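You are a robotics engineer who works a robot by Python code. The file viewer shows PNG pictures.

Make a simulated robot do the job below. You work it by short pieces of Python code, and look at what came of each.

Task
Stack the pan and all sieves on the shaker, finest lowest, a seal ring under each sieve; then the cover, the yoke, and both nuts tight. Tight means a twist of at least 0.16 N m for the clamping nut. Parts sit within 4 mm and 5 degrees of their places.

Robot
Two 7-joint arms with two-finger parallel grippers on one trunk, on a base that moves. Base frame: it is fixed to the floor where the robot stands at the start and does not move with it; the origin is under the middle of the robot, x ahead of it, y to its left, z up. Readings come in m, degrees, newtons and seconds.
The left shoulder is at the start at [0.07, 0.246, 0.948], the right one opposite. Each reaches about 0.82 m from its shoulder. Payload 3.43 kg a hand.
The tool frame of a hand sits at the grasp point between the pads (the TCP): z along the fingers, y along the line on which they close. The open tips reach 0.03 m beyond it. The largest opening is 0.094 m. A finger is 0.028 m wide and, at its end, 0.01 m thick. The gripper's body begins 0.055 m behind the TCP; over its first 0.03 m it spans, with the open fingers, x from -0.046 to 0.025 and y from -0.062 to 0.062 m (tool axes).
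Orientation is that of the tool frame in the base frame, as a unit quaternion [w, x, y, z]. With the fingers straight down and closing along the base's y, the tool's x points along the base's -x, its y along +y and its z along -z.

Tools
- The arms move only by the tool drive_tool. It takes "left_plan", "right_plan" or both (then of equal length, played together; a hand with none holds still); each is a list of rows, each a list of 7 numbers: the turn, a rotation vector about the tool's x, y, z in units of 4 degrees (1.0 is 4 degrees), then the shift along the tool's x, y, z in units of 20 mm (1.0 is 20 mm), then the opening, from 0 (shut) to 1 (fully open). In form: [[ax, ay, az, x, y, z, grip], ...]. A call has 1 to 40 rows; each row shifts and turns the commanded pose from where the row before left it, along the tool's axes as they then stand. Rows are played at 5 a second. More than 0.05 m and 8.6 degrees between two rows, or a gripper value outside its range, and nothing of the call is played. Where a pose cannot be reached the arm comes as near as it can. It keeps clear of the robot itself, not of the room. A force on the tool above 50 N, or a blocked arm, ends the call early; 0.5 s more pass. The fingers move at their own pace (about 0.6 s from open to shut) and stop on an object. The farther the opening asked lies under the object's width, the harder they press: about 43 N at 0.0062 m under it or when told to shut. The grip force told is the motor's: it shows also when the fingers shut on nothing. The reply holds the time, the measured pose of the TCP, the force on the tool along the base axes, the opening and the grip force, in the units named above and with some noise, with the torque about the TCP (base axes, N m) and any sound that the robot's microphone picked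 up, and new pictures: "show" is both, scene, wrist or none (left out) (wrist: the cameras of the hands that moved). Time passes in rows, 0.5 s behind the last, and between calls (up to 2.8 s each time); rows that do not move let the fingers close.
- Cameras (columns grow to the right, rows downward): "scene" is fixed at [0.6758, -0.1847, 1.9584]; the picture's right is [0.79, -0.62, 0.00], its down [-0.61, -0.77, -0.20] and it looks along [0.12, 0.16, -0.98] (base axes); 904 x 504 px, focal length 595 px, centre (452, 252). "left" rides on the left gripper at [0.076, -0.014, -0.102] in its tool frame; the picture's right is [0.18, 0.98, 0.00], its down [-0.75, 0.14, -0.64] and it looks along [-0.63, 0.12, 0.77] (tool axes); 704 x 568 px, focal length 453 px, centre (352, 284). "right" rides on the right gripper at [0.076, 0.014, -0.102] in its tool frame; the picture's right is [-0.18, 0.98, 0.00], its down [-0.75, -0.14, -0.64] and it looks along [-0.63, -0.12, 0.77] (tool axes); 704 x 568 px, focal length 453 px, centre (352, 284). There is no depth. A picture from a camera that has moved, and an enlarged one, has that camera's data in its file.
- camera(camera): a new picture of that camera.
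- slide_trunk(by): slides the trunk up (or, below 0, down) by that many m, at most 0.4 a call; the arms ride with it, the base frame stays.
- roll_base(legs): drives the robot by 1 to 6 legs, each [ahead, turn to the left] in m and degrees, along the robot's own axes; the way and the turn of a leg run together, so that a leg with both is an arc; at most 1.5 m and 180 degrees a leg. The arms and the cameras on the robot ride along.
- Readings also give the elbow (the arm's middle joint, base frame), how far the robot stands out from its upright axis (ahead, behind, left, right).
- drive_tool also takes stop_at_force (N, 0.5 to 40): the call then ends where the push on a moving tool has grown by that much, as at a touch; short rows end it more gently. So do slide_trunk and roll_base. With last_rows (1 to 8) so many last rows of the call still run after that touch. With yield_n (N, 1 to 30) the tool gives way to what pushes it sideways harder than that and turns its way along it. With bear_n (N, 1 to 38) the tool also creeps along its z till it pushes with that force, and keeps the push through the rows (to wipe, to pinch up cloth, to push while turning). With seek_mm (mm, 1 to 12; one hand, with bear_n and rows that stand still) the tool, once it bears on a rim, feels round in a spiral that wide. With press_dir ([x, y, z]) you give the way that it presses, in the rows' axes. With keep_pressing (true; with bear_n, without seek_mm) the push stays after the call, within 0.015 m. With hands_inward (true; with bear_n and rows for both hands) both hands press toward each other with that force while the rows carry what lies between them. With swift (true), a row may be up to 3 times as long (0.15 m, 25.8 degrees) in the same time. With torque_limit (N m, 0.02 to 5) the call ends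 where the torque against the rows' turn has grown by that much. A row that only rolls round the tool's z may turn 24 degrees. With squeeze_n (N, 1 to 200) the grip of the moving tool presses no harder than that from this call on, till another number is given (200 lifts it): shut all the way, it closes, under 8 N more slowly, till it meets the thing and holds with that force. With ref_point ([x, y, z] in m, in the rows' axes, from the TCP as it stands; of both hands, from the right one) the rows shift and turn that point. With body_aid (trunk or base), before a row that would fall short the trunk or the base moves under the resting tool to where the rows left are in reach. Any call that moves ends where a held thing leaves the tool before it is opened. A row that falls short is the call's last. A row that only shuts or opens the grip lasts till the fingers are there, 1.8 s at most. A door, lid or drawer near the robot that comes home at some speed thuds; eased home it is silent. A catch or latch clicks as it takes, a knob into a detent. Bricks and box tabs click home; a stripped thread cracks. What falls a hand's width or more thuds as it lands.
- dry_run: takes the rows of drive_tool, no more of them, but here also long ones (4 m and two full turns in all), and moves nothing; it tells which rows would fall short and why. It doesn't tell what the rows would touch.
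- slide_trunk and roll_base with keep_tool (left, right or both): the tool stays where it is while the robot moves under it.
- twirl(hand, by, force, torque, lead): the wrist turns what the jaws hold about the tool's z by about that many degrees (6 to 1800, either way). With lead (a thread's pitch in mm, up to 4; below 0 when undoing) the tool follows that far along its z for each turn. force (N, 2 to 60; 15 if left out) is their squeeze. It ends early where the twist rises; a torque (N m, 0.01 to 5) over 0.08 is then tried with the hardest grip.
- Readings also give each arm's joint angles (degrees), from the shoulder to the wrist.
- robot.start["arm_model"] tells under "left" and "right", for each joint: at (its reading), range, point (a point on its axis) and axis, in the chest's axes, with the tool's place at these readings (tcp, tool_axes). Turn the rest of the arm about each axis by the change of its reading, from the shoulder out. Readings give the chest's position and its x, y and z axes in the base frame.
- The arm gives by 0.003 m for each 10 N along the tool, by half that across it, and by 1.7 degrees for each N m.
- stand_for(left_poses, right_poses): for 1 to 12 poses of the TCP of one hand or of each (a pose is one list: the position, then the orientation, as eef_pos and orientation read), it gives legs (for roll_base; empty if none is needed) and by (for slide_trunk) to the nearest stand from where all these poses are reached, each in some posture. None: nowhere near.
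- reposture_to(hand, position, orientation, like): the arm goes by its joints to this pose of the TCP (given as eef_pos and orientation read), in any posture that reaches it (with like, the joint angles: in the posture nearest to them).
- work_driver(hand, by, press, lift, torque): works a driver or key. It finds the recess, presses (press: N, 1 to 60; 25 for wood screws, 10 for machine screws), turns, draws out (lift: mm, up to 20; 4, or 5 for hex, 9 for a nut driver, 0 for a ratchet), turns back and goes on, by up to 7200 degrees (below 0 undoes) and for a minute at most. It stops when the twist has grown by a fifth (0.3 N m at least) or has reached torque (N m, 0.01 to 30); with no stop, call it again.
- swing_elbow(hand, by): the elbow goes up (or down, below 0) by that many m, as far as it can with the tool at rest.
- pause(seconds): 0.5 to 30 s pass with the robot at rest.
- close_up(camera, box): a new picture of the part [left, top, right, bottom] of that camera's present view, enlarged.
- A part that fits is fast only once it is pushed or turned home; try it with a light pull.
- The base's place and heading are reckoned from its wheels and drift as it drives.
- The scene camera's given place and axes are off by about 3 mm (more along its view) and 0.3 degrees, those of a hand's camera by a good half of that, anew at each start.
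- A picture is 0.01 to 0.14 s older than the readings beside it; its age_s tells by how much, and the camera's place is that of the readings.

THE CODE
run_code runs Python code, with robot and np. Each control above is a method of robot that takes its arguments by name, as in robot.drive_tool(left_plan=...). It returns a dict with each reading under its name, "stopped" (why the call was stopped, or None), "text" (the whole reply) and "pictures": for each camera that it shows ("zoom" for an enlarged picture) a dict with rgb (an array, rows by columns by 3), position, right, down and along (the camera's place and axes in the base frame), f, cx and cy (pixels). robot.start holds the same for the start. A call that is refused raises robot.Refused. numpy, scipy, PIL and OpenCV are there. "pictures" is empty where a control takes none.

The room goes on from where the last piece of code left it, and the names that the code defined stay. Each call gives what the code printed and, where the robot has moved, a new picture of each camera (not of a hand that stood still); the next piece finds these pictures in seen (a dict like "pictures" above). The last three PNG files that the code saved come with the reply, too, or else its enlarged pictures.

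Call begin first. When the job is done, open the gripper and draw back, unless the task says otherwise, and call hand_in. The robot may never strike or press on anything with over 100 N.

Request:
begin()

```text
The code runs in /workdir/runs/start0.
time_s: 0.0
left_eef_pos: [0.5046, 0.1351, 1.1035]
left_orientation: [0.0, 0.0, 1.0, 0.0]
left_contact_force: [-0.8, 0.2, 0.1]
left_moment: [0.01, -0.02, 0.0]
left_opening: 0.094
left_gripper_force: 0.0
left_joint angles: [155.7, 7.9, 35.3, 61.8, 24.4, -126.5, 71.3]
left_elbow: [0.2109, 0.2669, 1.2017]
right_eef_pos: [0.3013, -0.1932, 1.076]
right_orientation: [0.0, -0.001, 1.0, 0.001]
right_contact_force: [0.1, -0.3, 0.0]
right_moment: [-0.02, 0.02, -0.02]
right_opening: 0.0941
right_gripper_force: 0.0
right_joint angles: [158.3, 52.9, 73.8, 112.7, 87.3, 142.7, -172.2]
right_elbow: [0.1479, -0.4613, 1.1299]
trunk travel left (down, up): [-0.528, 0.312]
robot x, y, heading: [-0.0005, 0.0022, 0.0]
stands out: [0.56, 0.272, 0.345, 0.532]
chest position: [0.0003, 0.0004, 0.9473]
chest axes: [[1.0, 0.0, -0.0001], [0.0, 1.0, 0.0001], [0.0001, -0.0001, 1.0]]
at 0 s; pictures: scene, right, left
```

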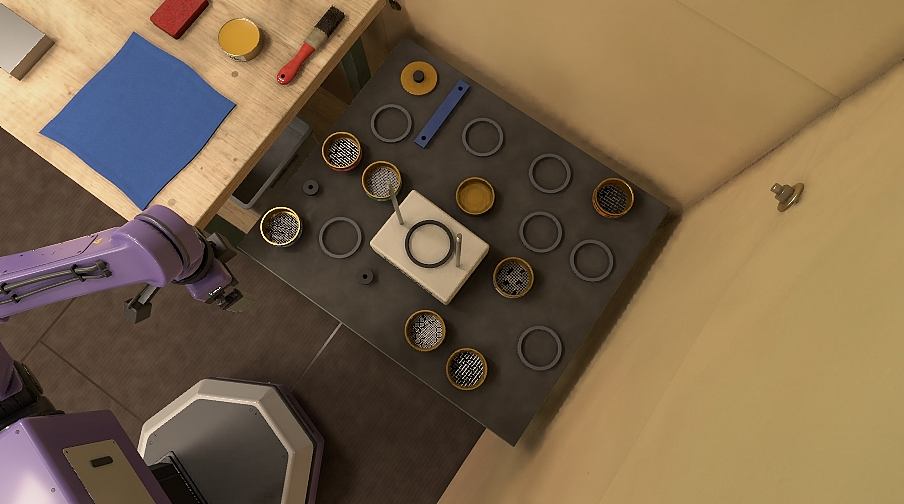

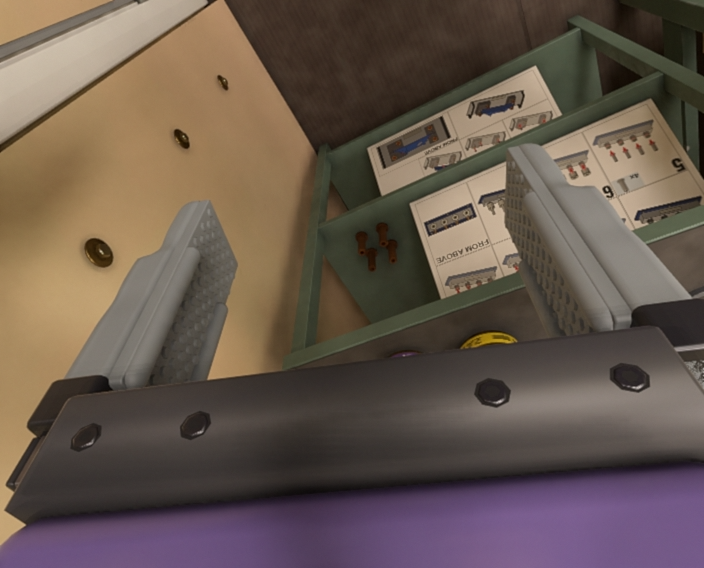

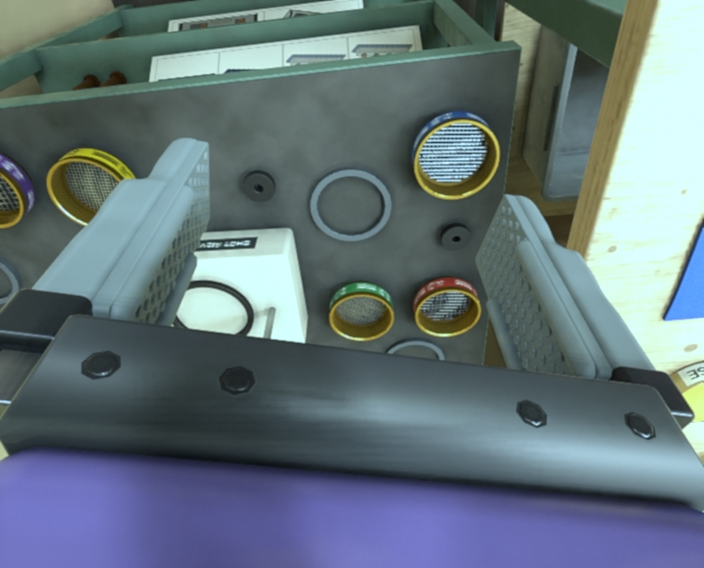

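```python
import json
print(robot.start.keys())
print(robot.start['arm_model'])
for k,p in robot.start['pictures'].items():
    print(k,{a:b for a,b in p.items() if a!='rgb'})
r=robot.close_up(camera='scene',box=[230,20,690,460])
print(r['text'])
r=robot.close_up(camera='scene',box=[250,110,450,300])
r=robot.close_up(camera='scene',box=[390,230,590,410])
```

```text
dict_keys(['stopped', 'text', 'time_s', 'left_eef_pos', 'left_orientation', 'left_contact_force', 'left_moment', 'left_opening', 'left_gripper_force', 'left_joint angles', 'left_elbow', 'right_eef_pos', 'right_orientation', 'right_contact_force', 'right_moment', 'right_opening', 'right_gripper_force', 'right_joint angles', 'right_elbow', 'trunk travel left (down, up)', 'robot x, y, heading', 'stands out', 'chest position', 'chest axes', 'pictures', 'arm_model'])
{'left': {'at': [155.73, 7.94, 35.29, 61.76, 24.45, -126.46, 71.34], 'range': [[-66.0, 170.0], [-23.0, 147.0], [-147.0, 147.0], [2.0, 144.0], [-164.0, 164.0], [-164.0, 164.0], [-172.0, 172.0]], 'point': [[0.0699, 0.1771, 0.0001], [0.0699, 0.2463, 0.0001], [0.1052, 0.2583, 0.0785], [0.2108, 0.2694, 0.2537], [0.3044, 0.2341, 0.302], [0.5038, 0.1343, 0.3465], [0.5039, 0.1343, 0.2915]], 'axis': [[0.0, -1.0, 0.0001], [-0.9117, 0.0, 0.4109], [-0.407, -0.1382, -0.9029], [0.4804, 0.8083, -0.3402], [-0.877, 0.4388, -0.1959], [-0.8206, -0.2771, 0.4998], [-0.0005, 0.0002, 1.0]], 'slides': [False, False, False, False, False, False, False], 'tcp': [0.5039, 0.1342, 0.1565], 'tool_axes': [[-1.0, -0.0001, -0.0005], [-0.0001, 1.0, -0.0002], [0.0005, -0.0002, -1.0]]}, 'right': {'at': [158.28, 52.93, 73.82, 112.67, 87.26, 142.67, -172.19], 'range': [[-66.0, 170.0], [-23.0, 147.0], [-147.0, 147.0], [2.0, 144.0], [-164.0, 164.0], [-164.0, 164.0], [-172.0, 172.0]], 'point':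 [[0.0699, -0.177, 0.0001], [0.0699, -0.2462, 0.0001], [0.0893, -0.3155, 0.0487], [0.1505, -0.4601, 0.1803], [0.2072, -0.3852, 0.2396], [0.3015, -0.1937, 0.3183], [0.3015, -0.1937, 0.2633]], 'axis': [[0.0, -1.0, 0.0001], [0.9291, 0.0, -0.3699], [0.223, -0.7979, 0.5601], [-0.81, 0.168, 0.5618], [0.4145, 0.8417, 0.346], [-0.1179, 0.8578, -0.5002], [0.0, -0.0001, -1.0]], 'slides': [False, False, False, False, False, False, False], 'tcp': [0.3015, -0.1938, 0.1283], 'tool_axes': [[-1.0, -0.0001, 0.0], [-0.0001, 1.0, -0.0001], [0.0, -0.0001, -1.0]]}}
scene {'position': array([ 0.6758, -0.1847,  1.9584]), 'right': array([ 0.7851, -0.6194,  0.    ]), 'down': array([-0.6067, -0.769 , -0.2015]), 'along': array([ 0.1248,  0.1582, -0.9795]), 'f': 594.6, 'cx': 452.0, 'cy': 252.0, 'age_s': 0.018}
right {'position': array([ 0.225 , -0.1784,  1.1769]), 'right': array([ 1.838e-01,  9.829e-01, -1.000e-04]), 'down': array([ 0.7536, -0.1409,  0.642 ]), 'along': array([ 0.631 , -0.1181, -0.7667]), 'f': 452.8, 'cx': 352.0, 'cy': 284.0, 'age_s': 0.024}
left {'position': array([0.4269, 0.12  , 1.2044]), 'right': array([-1.849e-01,  9.828e-01, -2.000e-04]), 'down': array([0.7528, 0.1418, 0.6428]), 'along': array([ 0.6317,  0.1187, -0.7661]), 'f': 452.8, 'cx': 352.0, 'cy': 284.0, 'age_s': 0.037}
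1.15 times; it has an f, cx and cy of its own
at 0 s; pictures: 002_zoom.png, 003_zoom.png, 004_zoom.png
```

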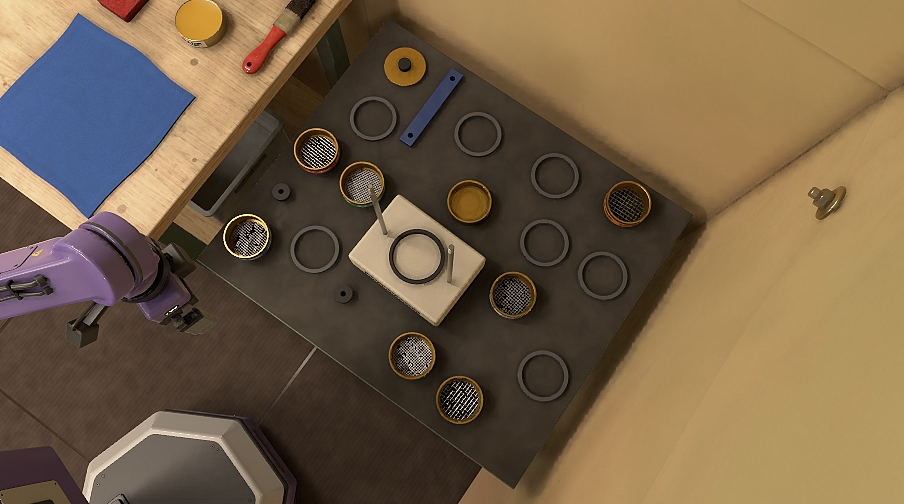

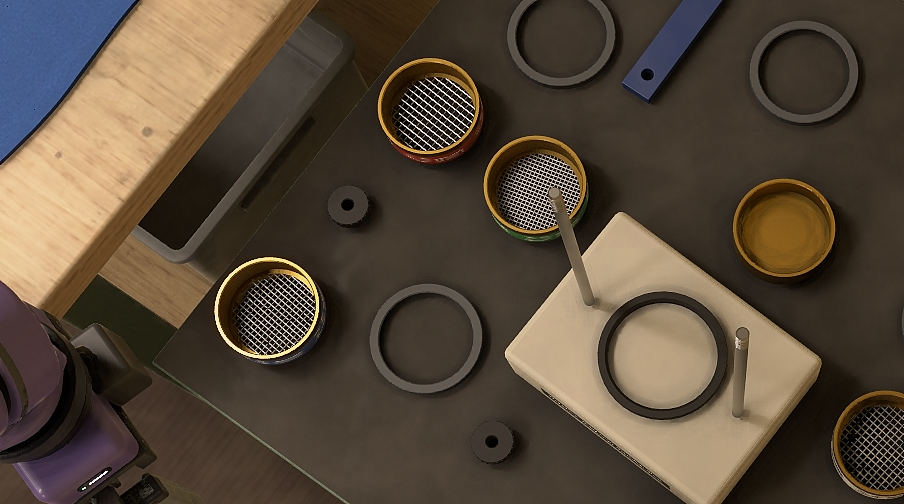

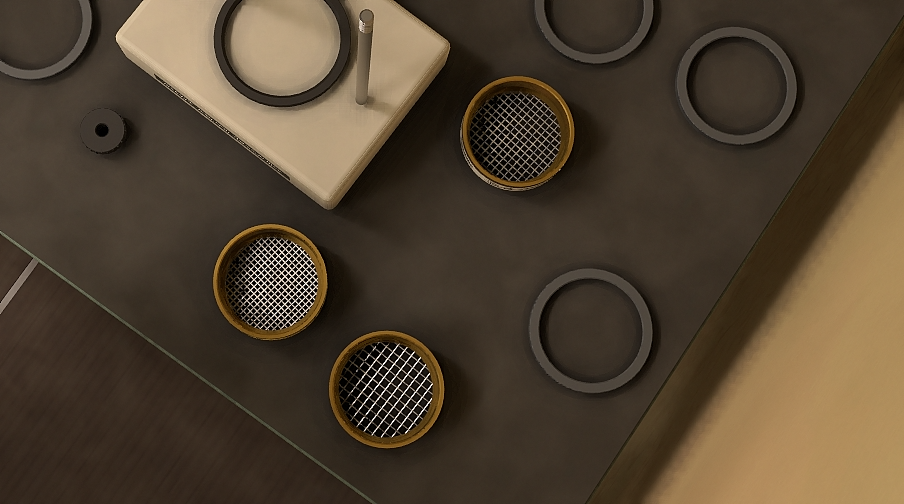

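```python
from PIL import Image
import cv2
from scipy.spatial.transform import Rotation as Rot
def ray(p,u,v):
    d=np.array(p['along'])+np.array(p['right'])*(u-p['cx'])/p['f']+np.array(p['down'])*(v-p['cy'])/p['f']
    return np.array(p['position']),d/np.linalg.norm(d)
def onz(p,u,v,z):
    o,d=ray(p,u,v); return o+d*(z-o[2])/d[2]
def proj(p,X):
    d=np.array(X)-np.array(p['position']); z=d@np.array(p['along'])
    return np.stack([p['cx']+p['f']*(d@np.array(p['right']))/z,p['cy']+p['f']*(d@np.array(p['down']))/z],-1)
def tri(obs):
    A=np.zeros((3,3));b=np.zeros(3)
    for p,u,v in obs:
        o,d=ray(p,u,v);M=np.eye(3)-np.outer(d,d);A+=M;b+=M@o
    X=np.linalg.solve(A,b)
    return X,[np.round(proj(p,X)-[u,v],1) for p,u,v in obs]
S0=robot.start['pictures']['scene'];L0=robot.start['pictures']['left']
for a,b in [((280,226),(456,157)),((340,238),(351,204)),((366,276),(259,186)),((310,187),(455,236)),((381,180),(361,315)),((341,150),(447,310))]:
    print(tri([(S0,*a),(L0,*b)]))
ims=[]
for c in [(281,227),(342,151),(382,181),(425,330),(467,369),(513,277),(613,198),(475,196)]:
    r=robot.close_up(camera='scene',box=[c[0]-42,c[1]-30,c[0]+42,c[1]+30])
    z=r['pictures']['zoom']['rgb']; print(z.shape, r['text'])
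    ims.append(z[:,452-252:452+252])
Image.fromarray(np.vstack([np.hstack(ims[:4]),np.hstack(ims[4:])])).save('sv.png')
```

```text
(array([0.58575572, 0.25091275, 0.8089794 ]), [array([0.9, 1.5]), array([3.4, 1.6])])
(array([0.66459786, 0.16531224, 0.7871335 ]), [array([0.3, 1. ]), array([1.6, 1.1])])
(array([0.65917962, 0.06966588, 0.79158607]), [array([0.1, 1. ]), array([1.5, 1.3])])
(array([0.68011893, 0.28627903, 0.79175183]), [array([1.2, 1.7]), array([3.6, 1.4])])
(array([0.80113208, 0.2040438 , 0.80816414]), [array([0.7, 1.3]), array([2.1, 1.1])])
(array([0.77624199, 0.30638864, 0.80525804]), [array([1.2, 1.5]), array([2.9, 1.1])])
(504, 904, 3) 8.40 times; it has an f, cx and cy of its own
(504, 904, 3) 8.40 times; it has an f, cx and cy of its own
(504, 904, 3) 8.40 times; it has an f, cx and cy of its own
(504, 904, 3) 8.40 times; it has an f, cx and cy of its own
(504, 904, 3) 8.40 times; it has an f, cx and cy of its own
(504, 904, 3) 8.40 times; it has an f, cx and cy of its own
(504, 904, 3) 8.40 times; it has an f, cx and cy of its own
(504, 904, 3) 8.40 times; it has an f, cx and cy of its own
at 0 s; pictures: none, as the robot has not moved
```

View /workdir/runs/start0/sv.png

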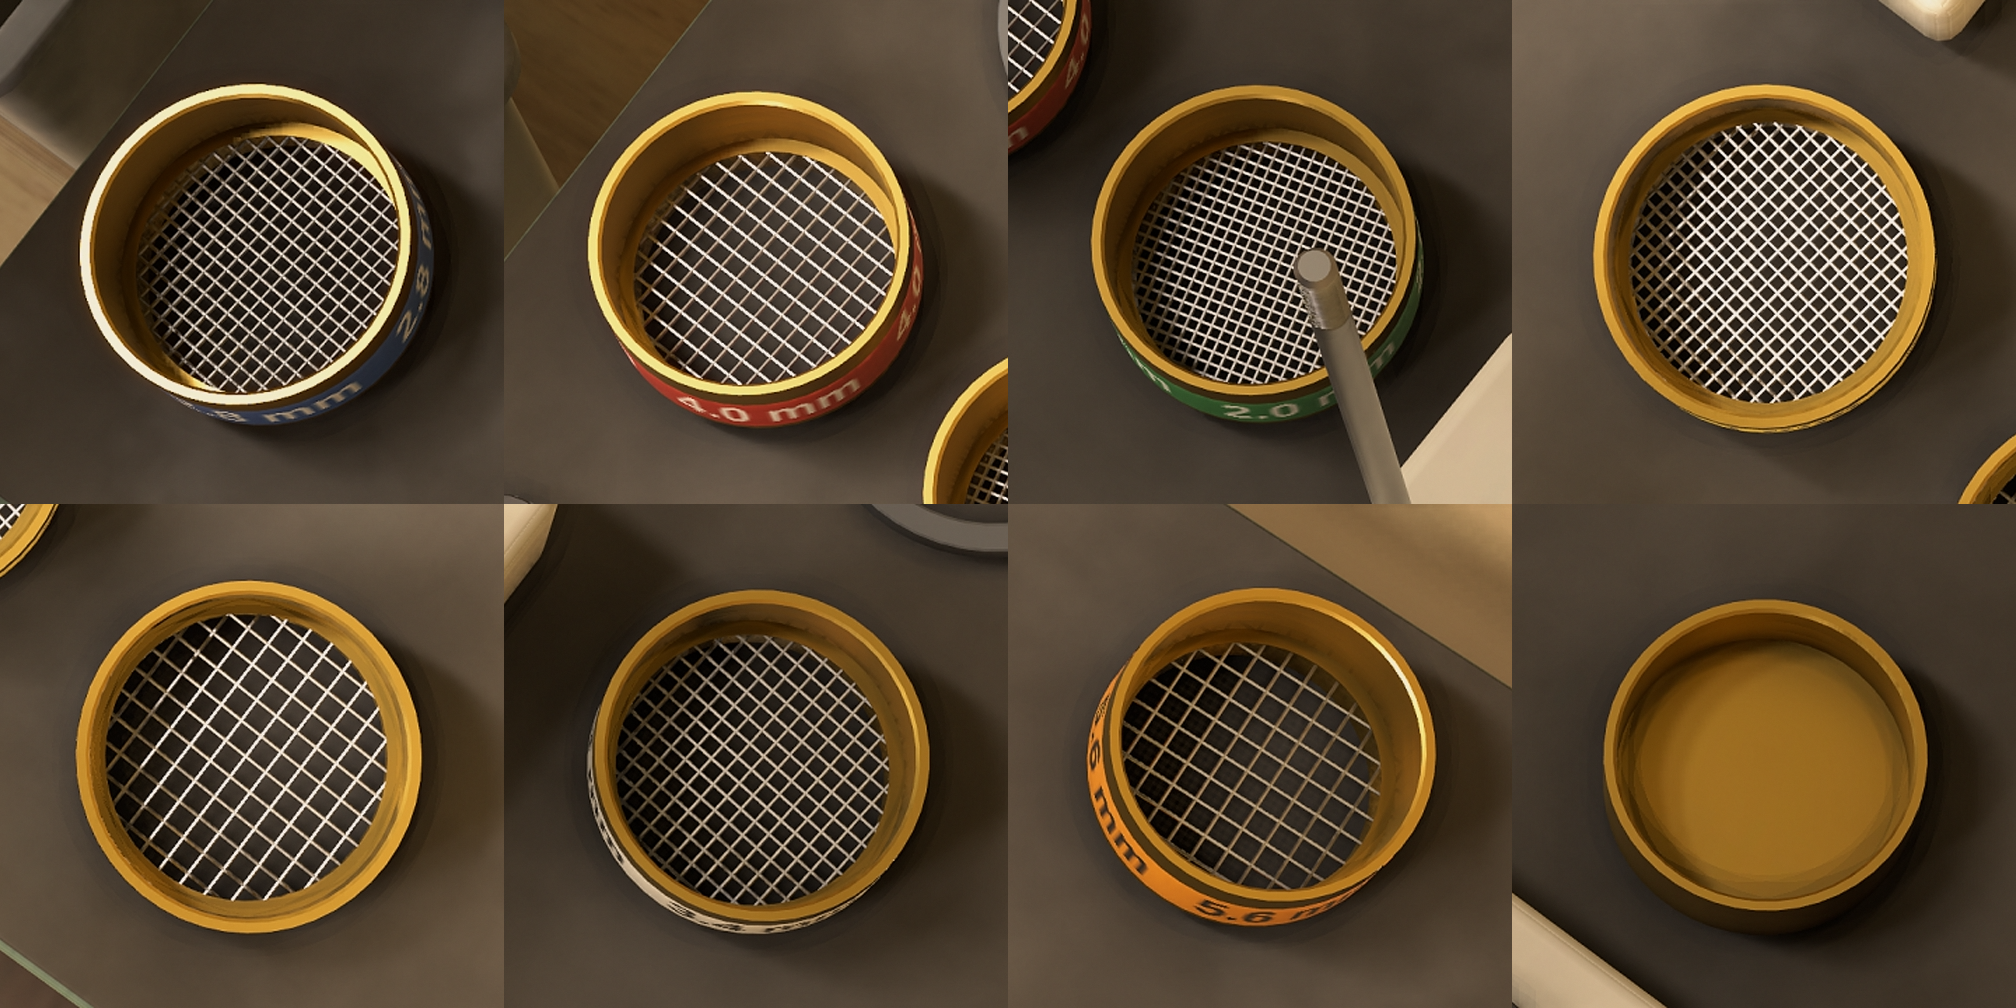

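```python
def zoom(cam,box,name=None):
    r=robot.close_up(camera=cam,box=[float(b) for b in box]); p=r['pictures']['zoom']
    if name: Image.fromarray(p['rgb']).save(name)
    return p
zoom('left',[0,120,160,250],'a.png')
ZSh=zoom('scene',[360,170,520,310],'b.png')
ZCv=zoom('scene',[360,50,520,160],'c.png')
for n,(u,v),z in [('blue',(280,226),.81),('red',(341,150),.81),('green',(381,180),.81),('yel',(425,330),.81),('pur',(467,369),.81),('white',(513,277),.81),('org',(613,197),.81),('pan',(475,195),.81),('cover',(419,77),.79),('yoke',(442,113),.79),('r',(391,123),.785),('r',(482,137),.785),('r',(549,173),.785),('r',(540,232),.785),('r',(591,260),.785),('r',(540,348),.785),('r',(340,238),.785),('shaker',(430,244),.84),('c',(237,248),.78),('c',(515,446),.78),('c',(669,207),.78),('c',(408,38),.78)]:
    print(n,onz(S0,u,v,z).round(3))
```

```text
blue [0.586 0.254 0.81 ]
red [0.776 0.308 0.81 ]
green [0.801 0.206 0.81 ]
yel [ 0.687 -0.087  0.81 ]
pur [ 0.704 -0.195  0.81 ]
white [ 0.885 -0.112  0.81 ]
org [ 1.146 -0.111  0.81 ]
pan [0.931 0.064 0.81 ]
cover [1.006 0.347 0.79 ]
yoke [0.993 0.252 0.79 ]
r [0.896 0.303 0.785]
r [1.027 0.159 0.785]
r [1.087 0.012 0.785]
r [ 0.991 -0.073  0.785]
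r [ 1.034 -0.181  0.785]
r [ 0.842 -0.252  0.785]
r [0.665 0.168 0.785]
shaker [0.795 0.035 0.84 ]
c [0.489 0.282 0.78 ]
c [ 0.687 -0.363  0.78 ]
c [ 1.235 -0.196  0.78 ]
c [1.046 0.44  0.78 ]
at 0 s; pictures: a.png, b.png, c.png
```

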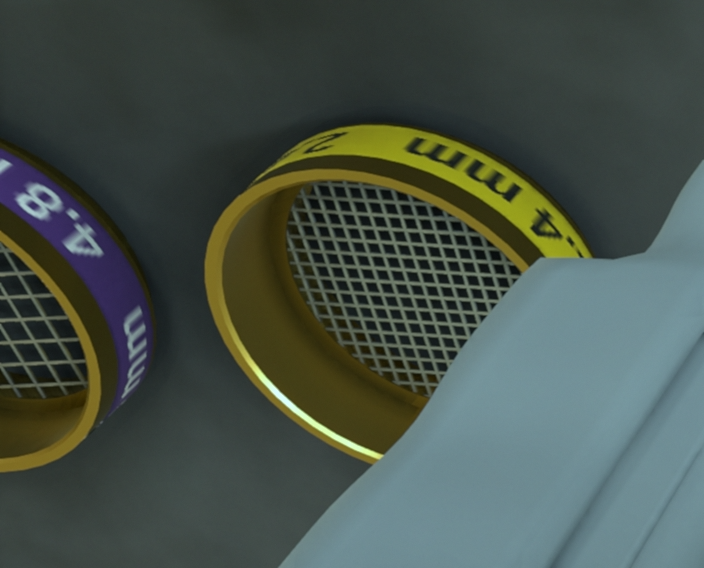

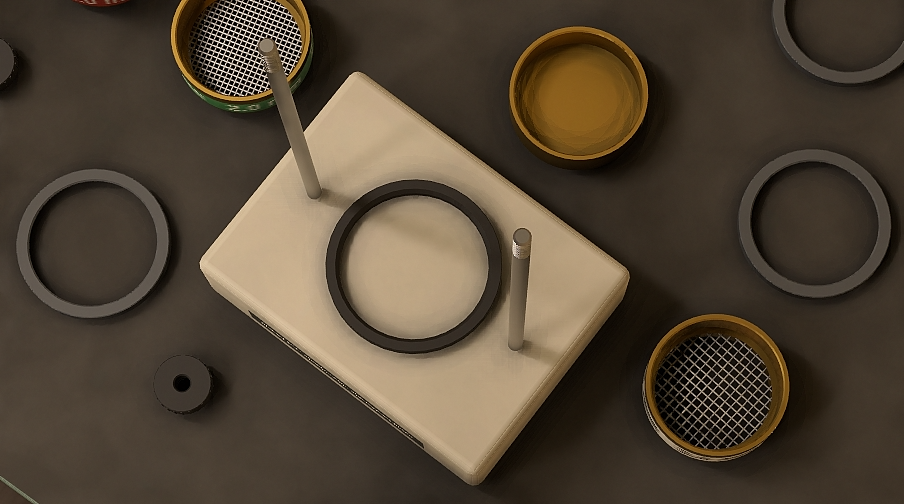

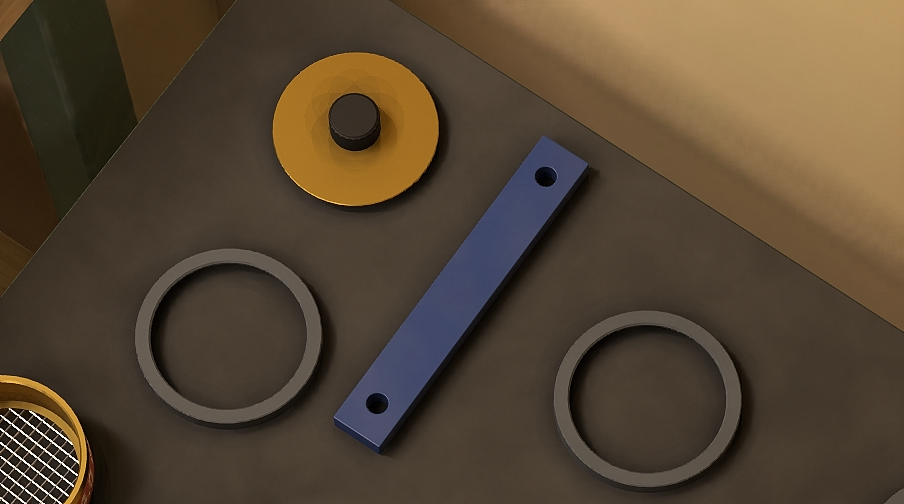

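```python
for n,(u,v),z in [('wall floor',(487,430),0),('wall floor',(440,503),0),('base',(325,440),0.1),('base',(280,385),0.1),('base',(205,380),0.28),('base',(270,387),0.28),('base',(308,440),0.28),('bench',(215,213),.9),('bench',(385,0),.9),('bench',(0,128),.9),('bench',(200,230),.9)]:
    print(n,onz(S0,u,v,z).round(3))
R0=robot.start['pictures']['right']
for u,v in [(322,148),(222,0),(270,75)]: print(onz(R0,u,v,0).round(3))
# posts
for u,v in [(314,194),(517,347),(414,266)]: print(onz(ZSh,u,v,0.84).round(4))
for z in [1.05,1.08,1.1,1.12,1.15]:
    print(z,onz(ZSh,267,46,z).round(4),onz(ZSh,522,236,z).round(4))
zoom('left',[290,150,420,260],'a.png')
zoom('left',[170,210,330,350],'b.png')
zoom('scene',[100,190,280,340],'c.png')
```

```text
wall floor [ 0.656 -0.389  0.   ]
wall floor [ 0.405 -0.468  0.   ]
base [ 0.258 -0.1    0.1  ]
base [0.244 0.115 0.1  ]
base [0.131 0.225 0.28 ]
base [0.261 0.099 0.28 ]
base [ 0.262 -0.08   0.28 ]
bench [0.513 0.314 0.9  ]
bench [1.023 0.471 0.9  ]
bench [0.286 0.707 0.9  ]
bench [0.474 0.304 0.9  ]
[ 0.706 -0.351  0.   ]
[ 0.331 -0.492  0.   ]
[ 0.502 -0.434  0.   ]
[0.7761 0.1001 0.84  ]
[ 0.81   -0.0333  0.84  ]
[0.7941 0.0354 0.84  ]
1.05 [0.782  0.1134 1.05  ] [ 0.817  -0.0245  1.05  ]
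1.08 [0.7785 0.1036 1.08  ] [ 0.8124 -0.0298  1.08  ]
1.1 [0.7761 0.097  1.1   ] [ 0.8092 -0.0334  1.1   ]
1.12 [0.7738 0.0904 1.12  ] [ 0.8061 -0.0369  1.12  ]
1.15 [0.7703 0.0806 1.15  ] [ 0.8015 -0.0422  1.15  ]
at 0 s; pictures: a.png, b.png, c.png
```

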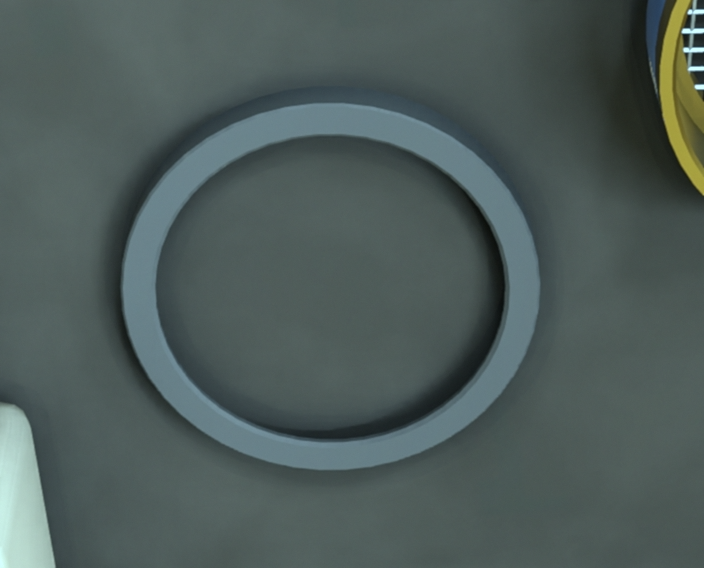

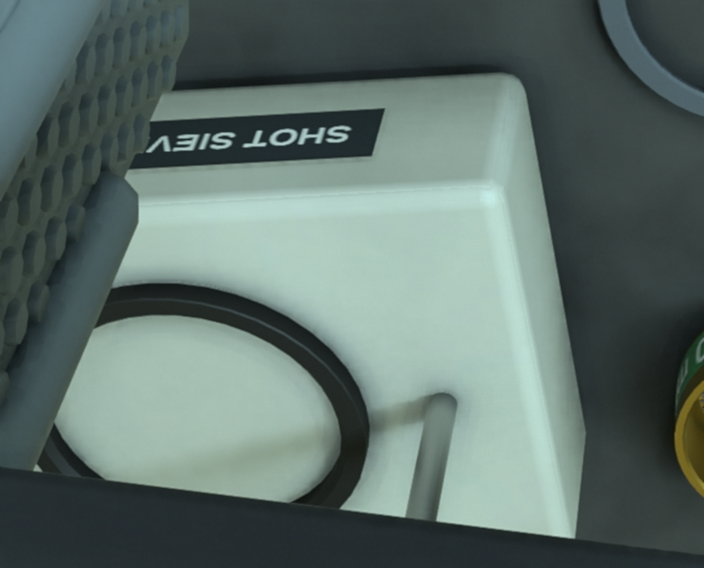

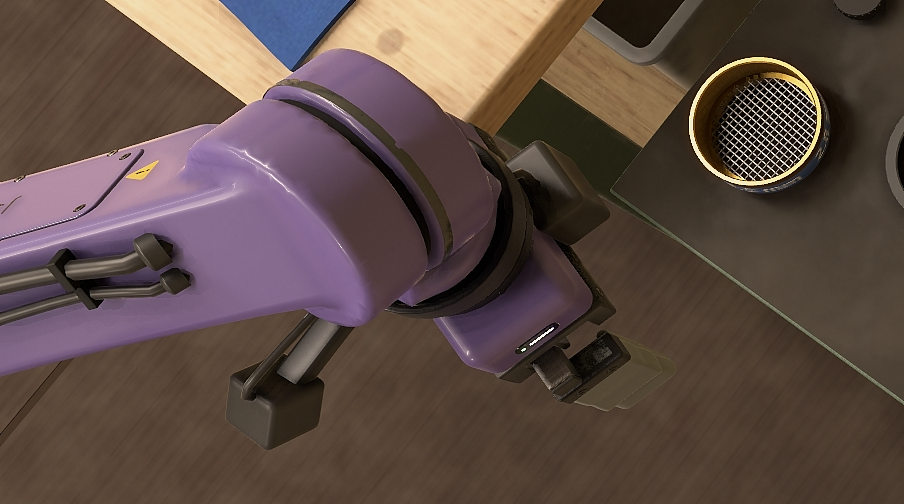

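```python
import time
TH=np.radians(17.0)
A_=np.array([np.cos(TH),np.sin(TH),0]);N_=np.array([-np.sin(TH),np.cos(TH),0]);Z_=np.array([0,0,1.])
def an(X): X=np.array(X); return np.array([X@A_,X@N_,X[2]])
def onplane(p,u,v,n,c):
    o,d=ray(p,u,v); return o+d*(c-o@n)/(d@n)
for uv in [(98,252),(181,138),(223,82),(0,148),(210,5),(0,50),(140,0)]: print(uv,an(onplane(R0,*uv,N_,-0.563)).round(3))
print('hook',an(onplane(S0,790,197,N_,-0.563)).round(3))
print('elbow',an(robot.start['right_elbow']))
print(robot.dry_run(left_plan=[[0,0,0,0,0,1,1]])['text'])
zoom('right',[0,0,350,284],'a.png')
zoom('scene',[620,100,904,300],'b.png')
zoom('scene',[0,300,400,504],'c.png')
```

```text
(98, 252) [ 0.274 -0.563  0.832]
(181, 138) [ 0.273 -0.563  0.563]
(223, 82) [ 0.275 -0.563  0.298]
(0, 148) [ 0.165 -0.563  0.821]
(210, 5) [ 0.168 -0.563  0.112]
(0, 50) [ 0.105 -0.563  0.73 ]
(140, 0) [ 0.114 -0.563  0.397]
hook [ 0.946 -0.563  1.355]
elbow [ 0.00656641 -0.48438516  1.1299    ]
every row is in reach
at 0 s; pictures: scene, a.png, b.png, c.png
```

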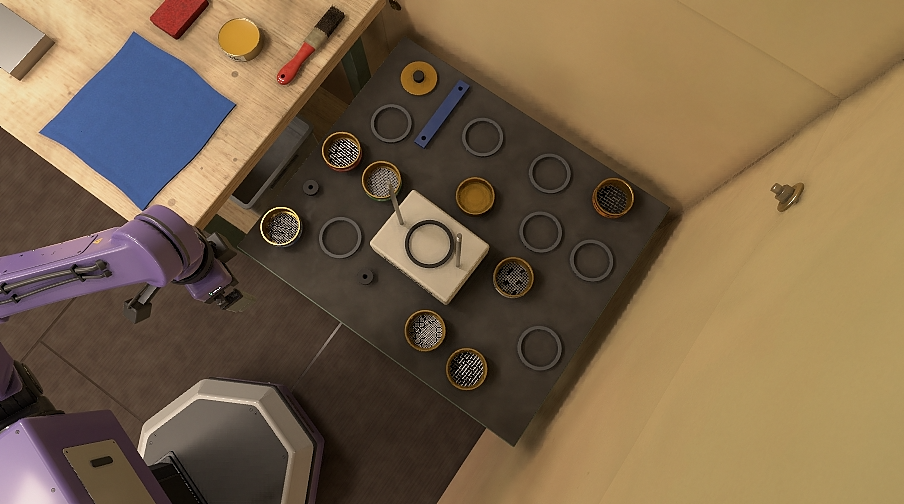

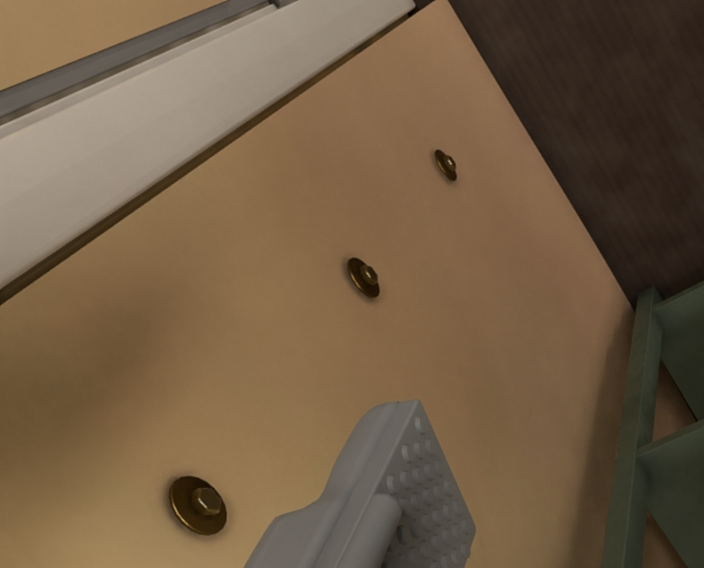

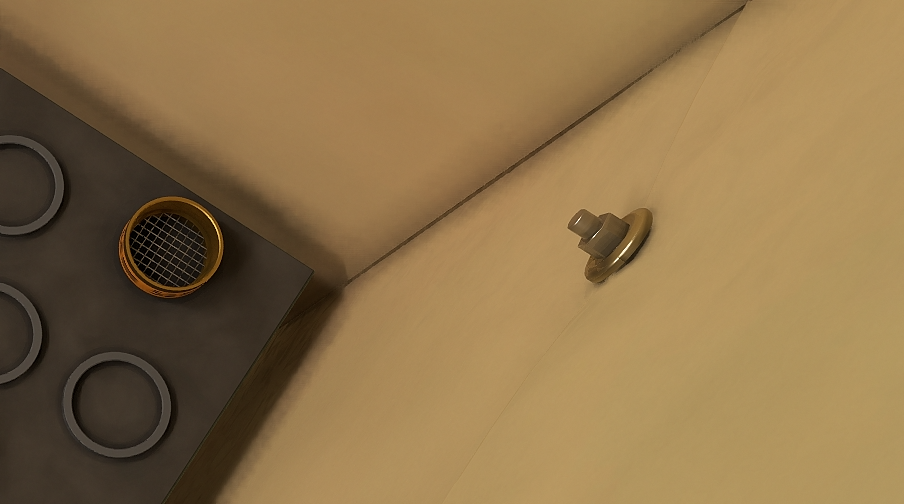

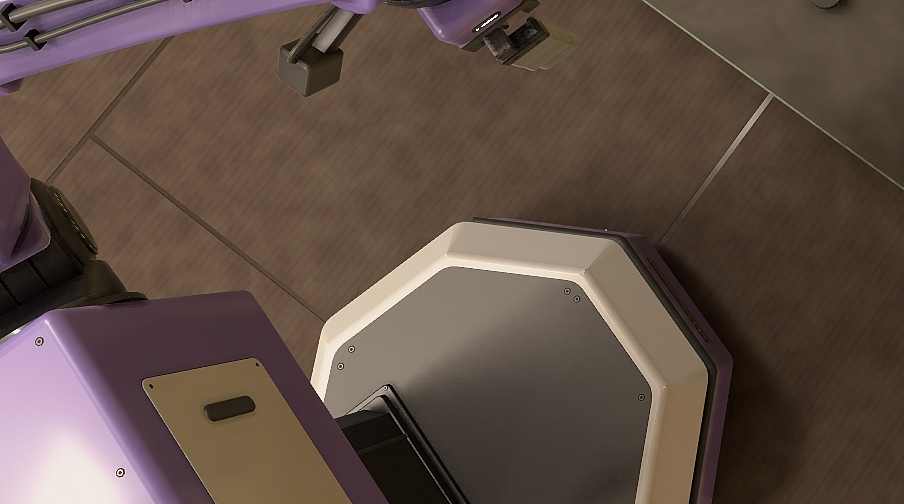

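```python
from scipy.optimize import least_squares
AM=robot.start['arm_model']
def fk(h,q):
    m=AM[h];R=np.eye(3);t=np.zeros(3);pts=[];axs=[]
    for i in range(7):
        p=np.array(m['point'][i]);a=np.array(m['axis'][i]);a=a/np.linalg.norm(a)
        pts.append(R@p+t);axs.append(R@a)
        Ri=Rot.from_rotvec(a*np.radians(q[i]-m['at'][i])).as_matrix()
        t=t+R@(p-Ri@p);R=R@Ri
    return R@np.array(m['tcp'])+t,R@np.array(m['tool_axes']).T,np.array(pts),np.array(axs)
np.set_printoptions(precision=4,suppress=True,linewidth=160)
for h in ['left','right']:
    p,R,pts,axs=fk(h,[0]*7);print(h,p,'\n',R,'\n',np.hstack([pts,axs]))
print(np.array(AM['left']['tool_axes']))
```

```text
left [ 0.07    0.2463 -0.8138] 
 [[-1.      0.      0.0002]
 [ 0.      1.     -0.0002]
 [-0.0002 -0.0002 -1.    ]] 
 [[ 0.0699  0.1771  0.0001  0.     -1.      0.0001]
 [ 0.0699  0.2463  0.0001  1.     -0.      0.0002]
 [ 0.0699  0.2463 -0.0867 -0.0001  0.0001  1.    ]
 [ 0.0403  0.2464 -0.2894 -0.0001  1.     -0.0002]
 [ 0.07    0.2463 -0.3965 -0.0001  0.0002  1.    ]
 [ 0.07    0.2463 -0.6238 -0.0001 -0.8658  0.5003]
 [ 0.07    0.2464 -0.6788 -0.0002  0.0002  1.    ]]
right [ 0.0701 -0.2464 -0.814 ] 
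 [[-1.      0.0001  0.0001]
 [ 0.0001  1.     -0.0001]
 [-0.0001 -0.0001 -1.    ]] 
 [[ 0.0699 -0.177   0.0001  0.     -1.      0.0001]
 [ 0.0699 -0.2462  0.0001 -1.      0.     -0.0002]
 [ 0.0699 -0.2462 -0.0867  0.0002 -0.0001 -1.    ]
 [ 0.0403 -0.2462 -0.2895  0.      1.     -0.0001]
 [ 0.07   -0.2462 -0.3965  0.0003 -0.0001 -1.    ]
 [ 0.07   -0.2463 -0.624   0.0002 -0.866  -0.5   ]
 [ 0.0701 -0.2463 -0.679   0.0001 -0.0001 -1.    ]]
[[-1.     -0.0001 -0.0005]
 [-0.0001  1.     -0.0002]
 [ 0.0005 -0.0002 -1.    ]]
at 0 s; pictures: none, as the robot has not moved
```

```python
ST=dict(robot.start)
def upd(r):
    for k,v in r.items():
        if k!='pictures': ST[k]=v
    return r
def q2R(q): return Rot.from_quat([q[1],q[2],q[3],q[0]]).as_matrix()
def R2q(R):
    x,y,z,w=Rot.from_matrix(R).as_quat(); return [float(w),float(x),float(y),float(z)]
def pose(h): return np.array(ST[h+'_eef_pos'],float),q2R(ST[h+'_orientation'])
GR={'left':1.0,'right':1.0}
def rows_between(p0,R0,p1,R1,g,ds=0.03,da=6.0,nmin=1,ease=True):
    rv=Rot.from_matrix(R0.T@R1).as_rotvec()
    n=max(nmin,int(np.ceil(np.linalg.norm(p1-p0)/ds)),int(np.ceil(np.degrees(np.linalg.norm(rv))/da)))
    if ease and n>=3:
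        w=np.array([0.35,0.7]+[1.]*(n-2)+[0.7,0.35]); 
    else: w=np.ones(n)
    s=np.concatenate([[0],np.cumsum(w)/w.sum()])
    rows=[]
    for i in range(len(w)):
        Ra=R0@Rot.from_rotvec(rv*s[i]).as_matrix();d=s[i+1]-s[i]
        rows.append([*(np.degrees(rv*d)/4),*(Ra.T@((p1-p0)*d)/0.02),g])
    return [[float(x) for x in r] for r in rows]
def show(h):
    p,R=pose(h)
    print(h,'p',p,'an',an(p),'z',R[:,2].round(3),'y',R[:,1].round(3),'F',ST[h+'_contact_force'],'M',ST[h+'_moment'],'open',ST[h+'_opening'],ST[h+'_gripper_force'],'\n   q',ST[h+'_joint angles'],'elbow an',an(ST[h+'_elbow']).round(3),'chest',ST['chest position'])
def goto(h,p1,R1=None,g=None,ds=0.03,da=6.0,nmin=1,dry=False,quiet=False,**kw):
    p0,R0=pose(h)
    if R1 is None:R1=R0
    if g is None:g=GR[h]
    rows=rows_between(p0,R0,np.array(p1,float),R1,g,ds,da,nmin)
    if dry:
        t=robot.dry_run(**{h+'_plan':rows[:40]})['text'];print(t);return t
    GR[h]=g
    for i in range(0,len(rows),40):
        r=upd(robot.drive_tool(**{h+'_plan':rows[i:i+40]},**kw))
        if r['stopped']: print('STOPPED',r['stopped']);break
    p,R=pose(h)
    if not quiet: print('err mm',((p-p1)*1000).round(1),'deg',np.degrees(Rot.from_matrix(R@R1.T).as_rotvec()).round(2))
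    return r
def Rzy(z,y):
    z=np.array(z,float);z/=np.linalg.norm(z);y=np.array(y,float);y=y-z*(y@z);y/=np.linalg.norm(y)
    return np.array([np.cross(y,z),y,z]).T
# tool level, pointing ahead-right, closing level, camera below
Rt=Rzy([0.85,-0.5,0],[0.5,0.85,0]);print(Rt)
goto('left',[0.64,0.0,1.33],Rt,dry=True)
Rt2=Rzy([0.85,-0.5,0],[-0.5,-0.85,0])
goto('left',[0.64,0.0,1.33],Rt2,dry=True)
```

```text
[[ 0.      0.507   0.8619]
 [ 0.      0.8619 -0.507 ]
 [-1.      0.      0.    ]]
every row is in reach
every row is in reach
at 0 s; pictures: scene
```

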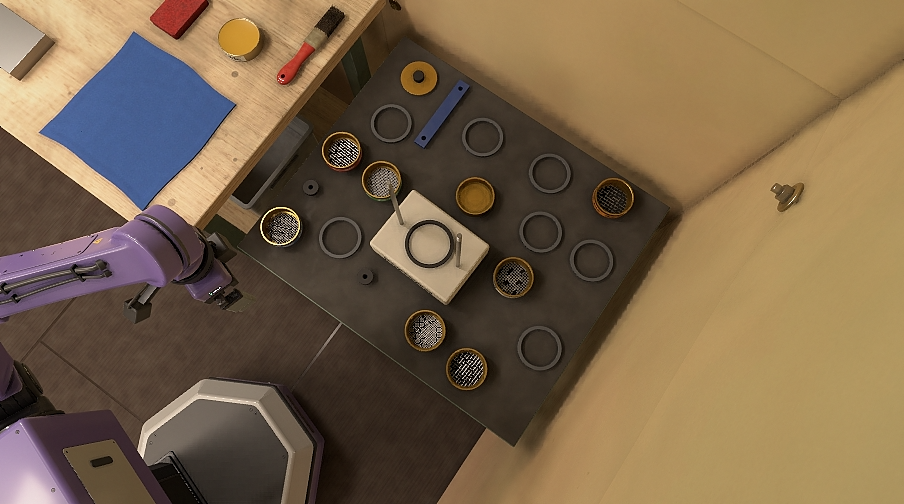

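```python
r=goto('left',[0.64,-0.05,1.33],Rt);print(r['text']);show('left')
def gripzoom(name,half=0.11,cam='scene',h='left',off=-0.03):
    p,R=pose(h);S=robot.camera(camera=cam)['pictures'][cam]
    c=proj(S,p+R[:,2]*off);d=(p-S['position'])@S['along'];w=half*S['f']/d
    return zoom(cam,[c[0]-w,c[1]-w,c[0]+w,c[1]+w],name)
G1=gripzoom('a.png')
```

```text
err mm [ 1.3 -1.5  1.4] deg [-0.02 -0.08  0.13]
time_s: 4.2
left_eef_pos: [0.6413, -0.0515, 1.3314]
left_orientation: [0.683, 0.185, 0.682, -0.185]
left_contact_force: [0.1, 0.2, 0.3]
left_moment: [0.02, 0.02, -0.03]
left_opening: 0.094
left_gripper_force: 0.0
left_joint angles: [152.6, -2.1, 44.4, 48.1, -27.1, -23.0, 19.5]
left_elbow: [0.2179, 0.2142, 1.194]
right_eef_pos: [0.3015, -0.1933, 1.0759]
right_orientation: [0.0, -0.001, 1.0, 0.001]
right_contact_force: [-0.7, 0.0, 0.3]
right_moment: [0.03, 0.01, -0.01]
right_opening: 0.0941
right_gripper_force: 0.1
right_joint angles: [158.3, 52.9, 73.8, 112.7, 87.2, 142.7, -172.2]
right_elbow: [0.1479, -0.4613, 1.1299]
left joints allow a turn about the tool's z of: [210.0, -190.0]
trunk travel left (down, up): [-0.528, 0.312]
robot x, y, heading: [-0.0005, 0.0022, 0.0]
stands out: [0.696, 0.272, 0.311, 0.532]
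chest position: [0.0004, 0.0004, 0.9473]
chest axes: [[1.0, 0.0, -0.0002], [0.0, 1.0, 0.0], [0.0002, 0.0, 1.0]]
left p [ 0.6413 -0.0515  1.3314] an [ 0.5982 -0.2367  1.3314] z [ 0.863 -0.505  0.001] y [0.505 0.863 0.   ] F [0.1, 0.2, 0.3] M [0.02, 0.02, -0.03] open 0.094 0.0 
   q [152.6, -2.1, 44.4, 48.1, -27.1, -23.0, 19.5] elbow an [0.271 0.141 1.194] chest [0.0004, 0.0004, 0.9473]
at 4 s; pictures: scene, left, a.png
```

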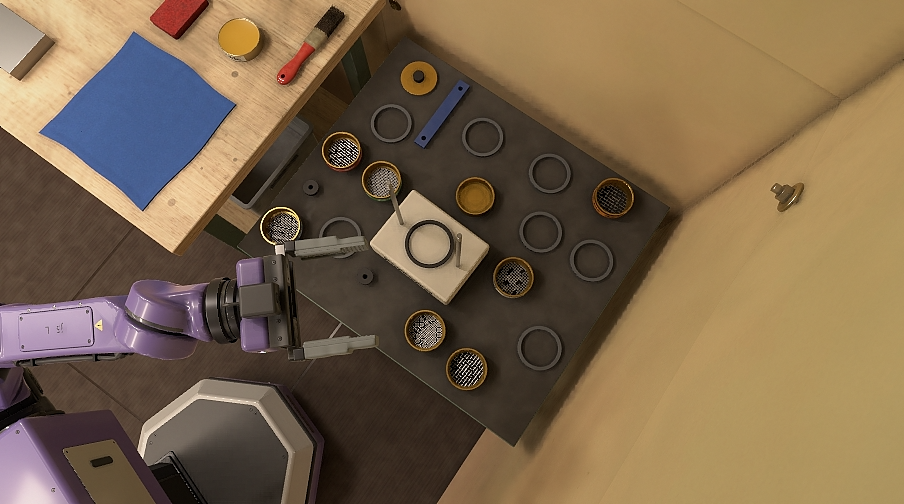

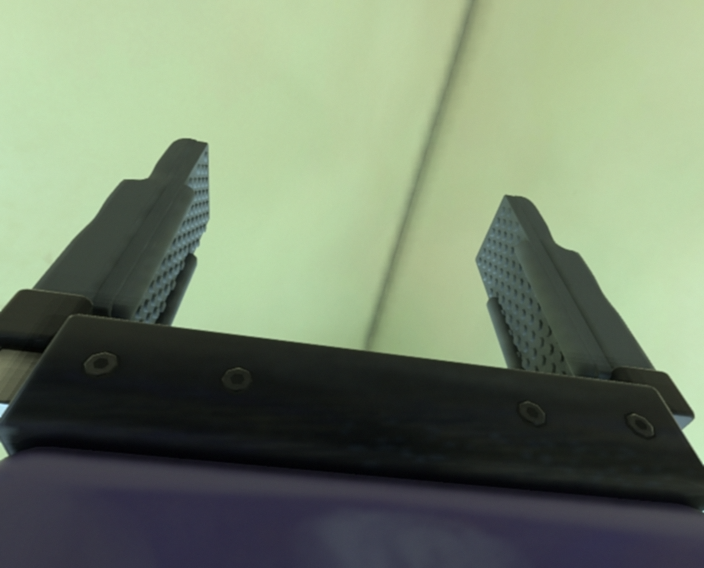

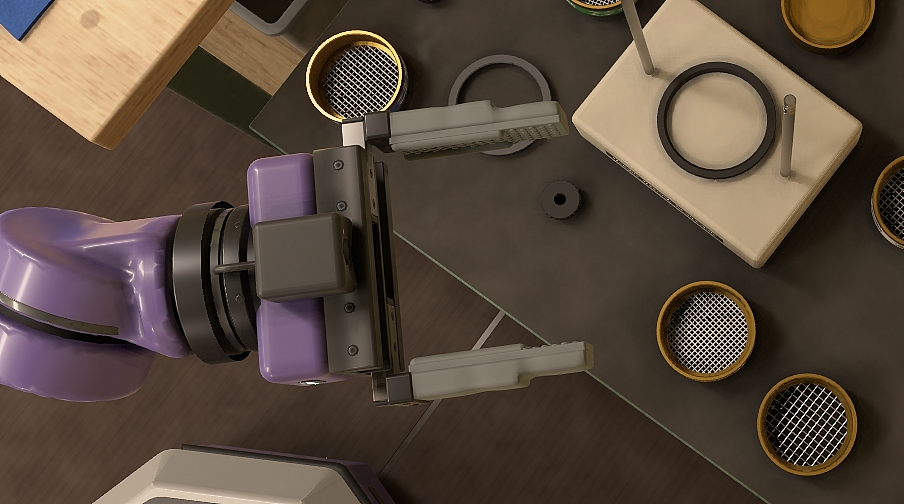

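```python
def rect(p,O,ex,ey,xr,yr,res=0.0002,grid=0.01,name=None):
    xs=np.arange(xr[0],xr[1],res);ys=np.arange(yr[1],yr[0],-res)
    X=np.array(O)[None,None]+xs[None,:,None]*np.array(ex)+ys[:,None,None]*np.array(ey)
    uv=proj(p,X).astype(np.float32)-0.5
    im=cv2.remap(np.ascontiguousarray(p['rgb']),uv[...,0],uv[...,1],cv2.INTER_CUBIC)
    if grid:
        ov=im.copy()
        for g in np.arange(np.ceil(xr[0]/grid-1e-6),xr[1]/grid):
            x=int(round((g*grid-xr[0])/res));cv2.line(ov,(x,0),(x,im.shape[0]),(0,255,255) if g else (255,0,0),1)
        for g in np.arange(np.ceil(yr[0]/grid-1e-6),yr[1]/grid):
            y=int(round((yr[1]-g*grid)/res));cv2.line(ov,(0,y),(im.shape[1],y),(0,255,255) if g else (255,0,0),1)
        im=cv2.addWeighted(im,0.7,ov,0.3,0)
        for g in np.arange(np.ceil(xr[0]/grid-1e-6),xr[1]/grid):
            x=int(round((g*grid-xr[0])/res));cv2.putText(im,str(int(round(g*grid*1000))),(x+1,12),0,0.38,(255,255,0),1)
        for g in np.arange(np.ceil(yr[0]/grid-1e-6),yr[1]/grid):
            y=int(round((yr[1]-g*grid)/res));cv2.putText(im,str(int(round(g*grid*1000))),(1,y-2),0,0.38,(255,255,0),1)
    if name: Image.fromarray(im).save(name)
    return im
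goto('left',[0.66,-0.13,1.33],Rt);show('left')
p,R=pose('left');G1=gripzoom(None,0.085,off=-0.04)
rect(G1,p,R[:,2],R[:,1],(-0.17,0.05),(-0.08,0.08),name='a.png')
Rt3=R@Rot.from_euler('z',90,degrees=True).as_matrix()
goto('left',[0.66,-0.13,1.33],Rt3,da=8);show('left')
p,R=pose('left');G2=gripzoom(None,0.11,off=-0.06)
rect(G2,p,R[:,2],R[:,0],(-0.24,0.05),(-0.08,0.12),res=0.00025,name='b.png')
G3=gripzoom(None,0.04,off=0)
s=np.sign(R[2,1])
rect(G3,p+R[:,1]*s*0.05,R[:,2],R[:,0],(-0.05,0.04),(-0.03,0.03),res=0.0001,grid=0.005,name='c.png')
```

```text
err mm [-9.8 23.9  1.4] deg [ 0.    0.   -0.04]
left p [ 0.6502 -0.1061  1.3314] an [ 0.5908 -0.2916  1.3314] z [ 0.862 -0.508  0.   ] y [0.508 0.862 0.   ] F [0.2, 1.4, 0.3] M [0.0, -0.02, -0.03] open 0.094 0.1 
   q [143.2, -14.6, 45.9, 25.9, -24.1, -31.7, 20.0] elbow an [0.282 0.072 1.155] chest [0.0001, 0.0006, 0.9473]
err mm [-5.  16.2 -1.9] deg [-57.97  34.26  -0.07]
left p [ 0.655  -0.1138  1.3281] an [ 0.5931 -0.3003  1.3281] z [ 0.861 -0.509 -0.   ] y [0.47  0.794 0.385] F [-0.1, 0.2, 0.8] M [0.01, -0.02, 0.01] open 0.094 0.1 
   q [133.0, -16.6, 85.2, 15.4, -64.9, -41.0, 1.0] elbow an [0.299 0.047 1.129] chest [0.0003, 0.0003, 0.9474]
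at 8 s; pictures: scene, left, a.png, b.png, c.png
```

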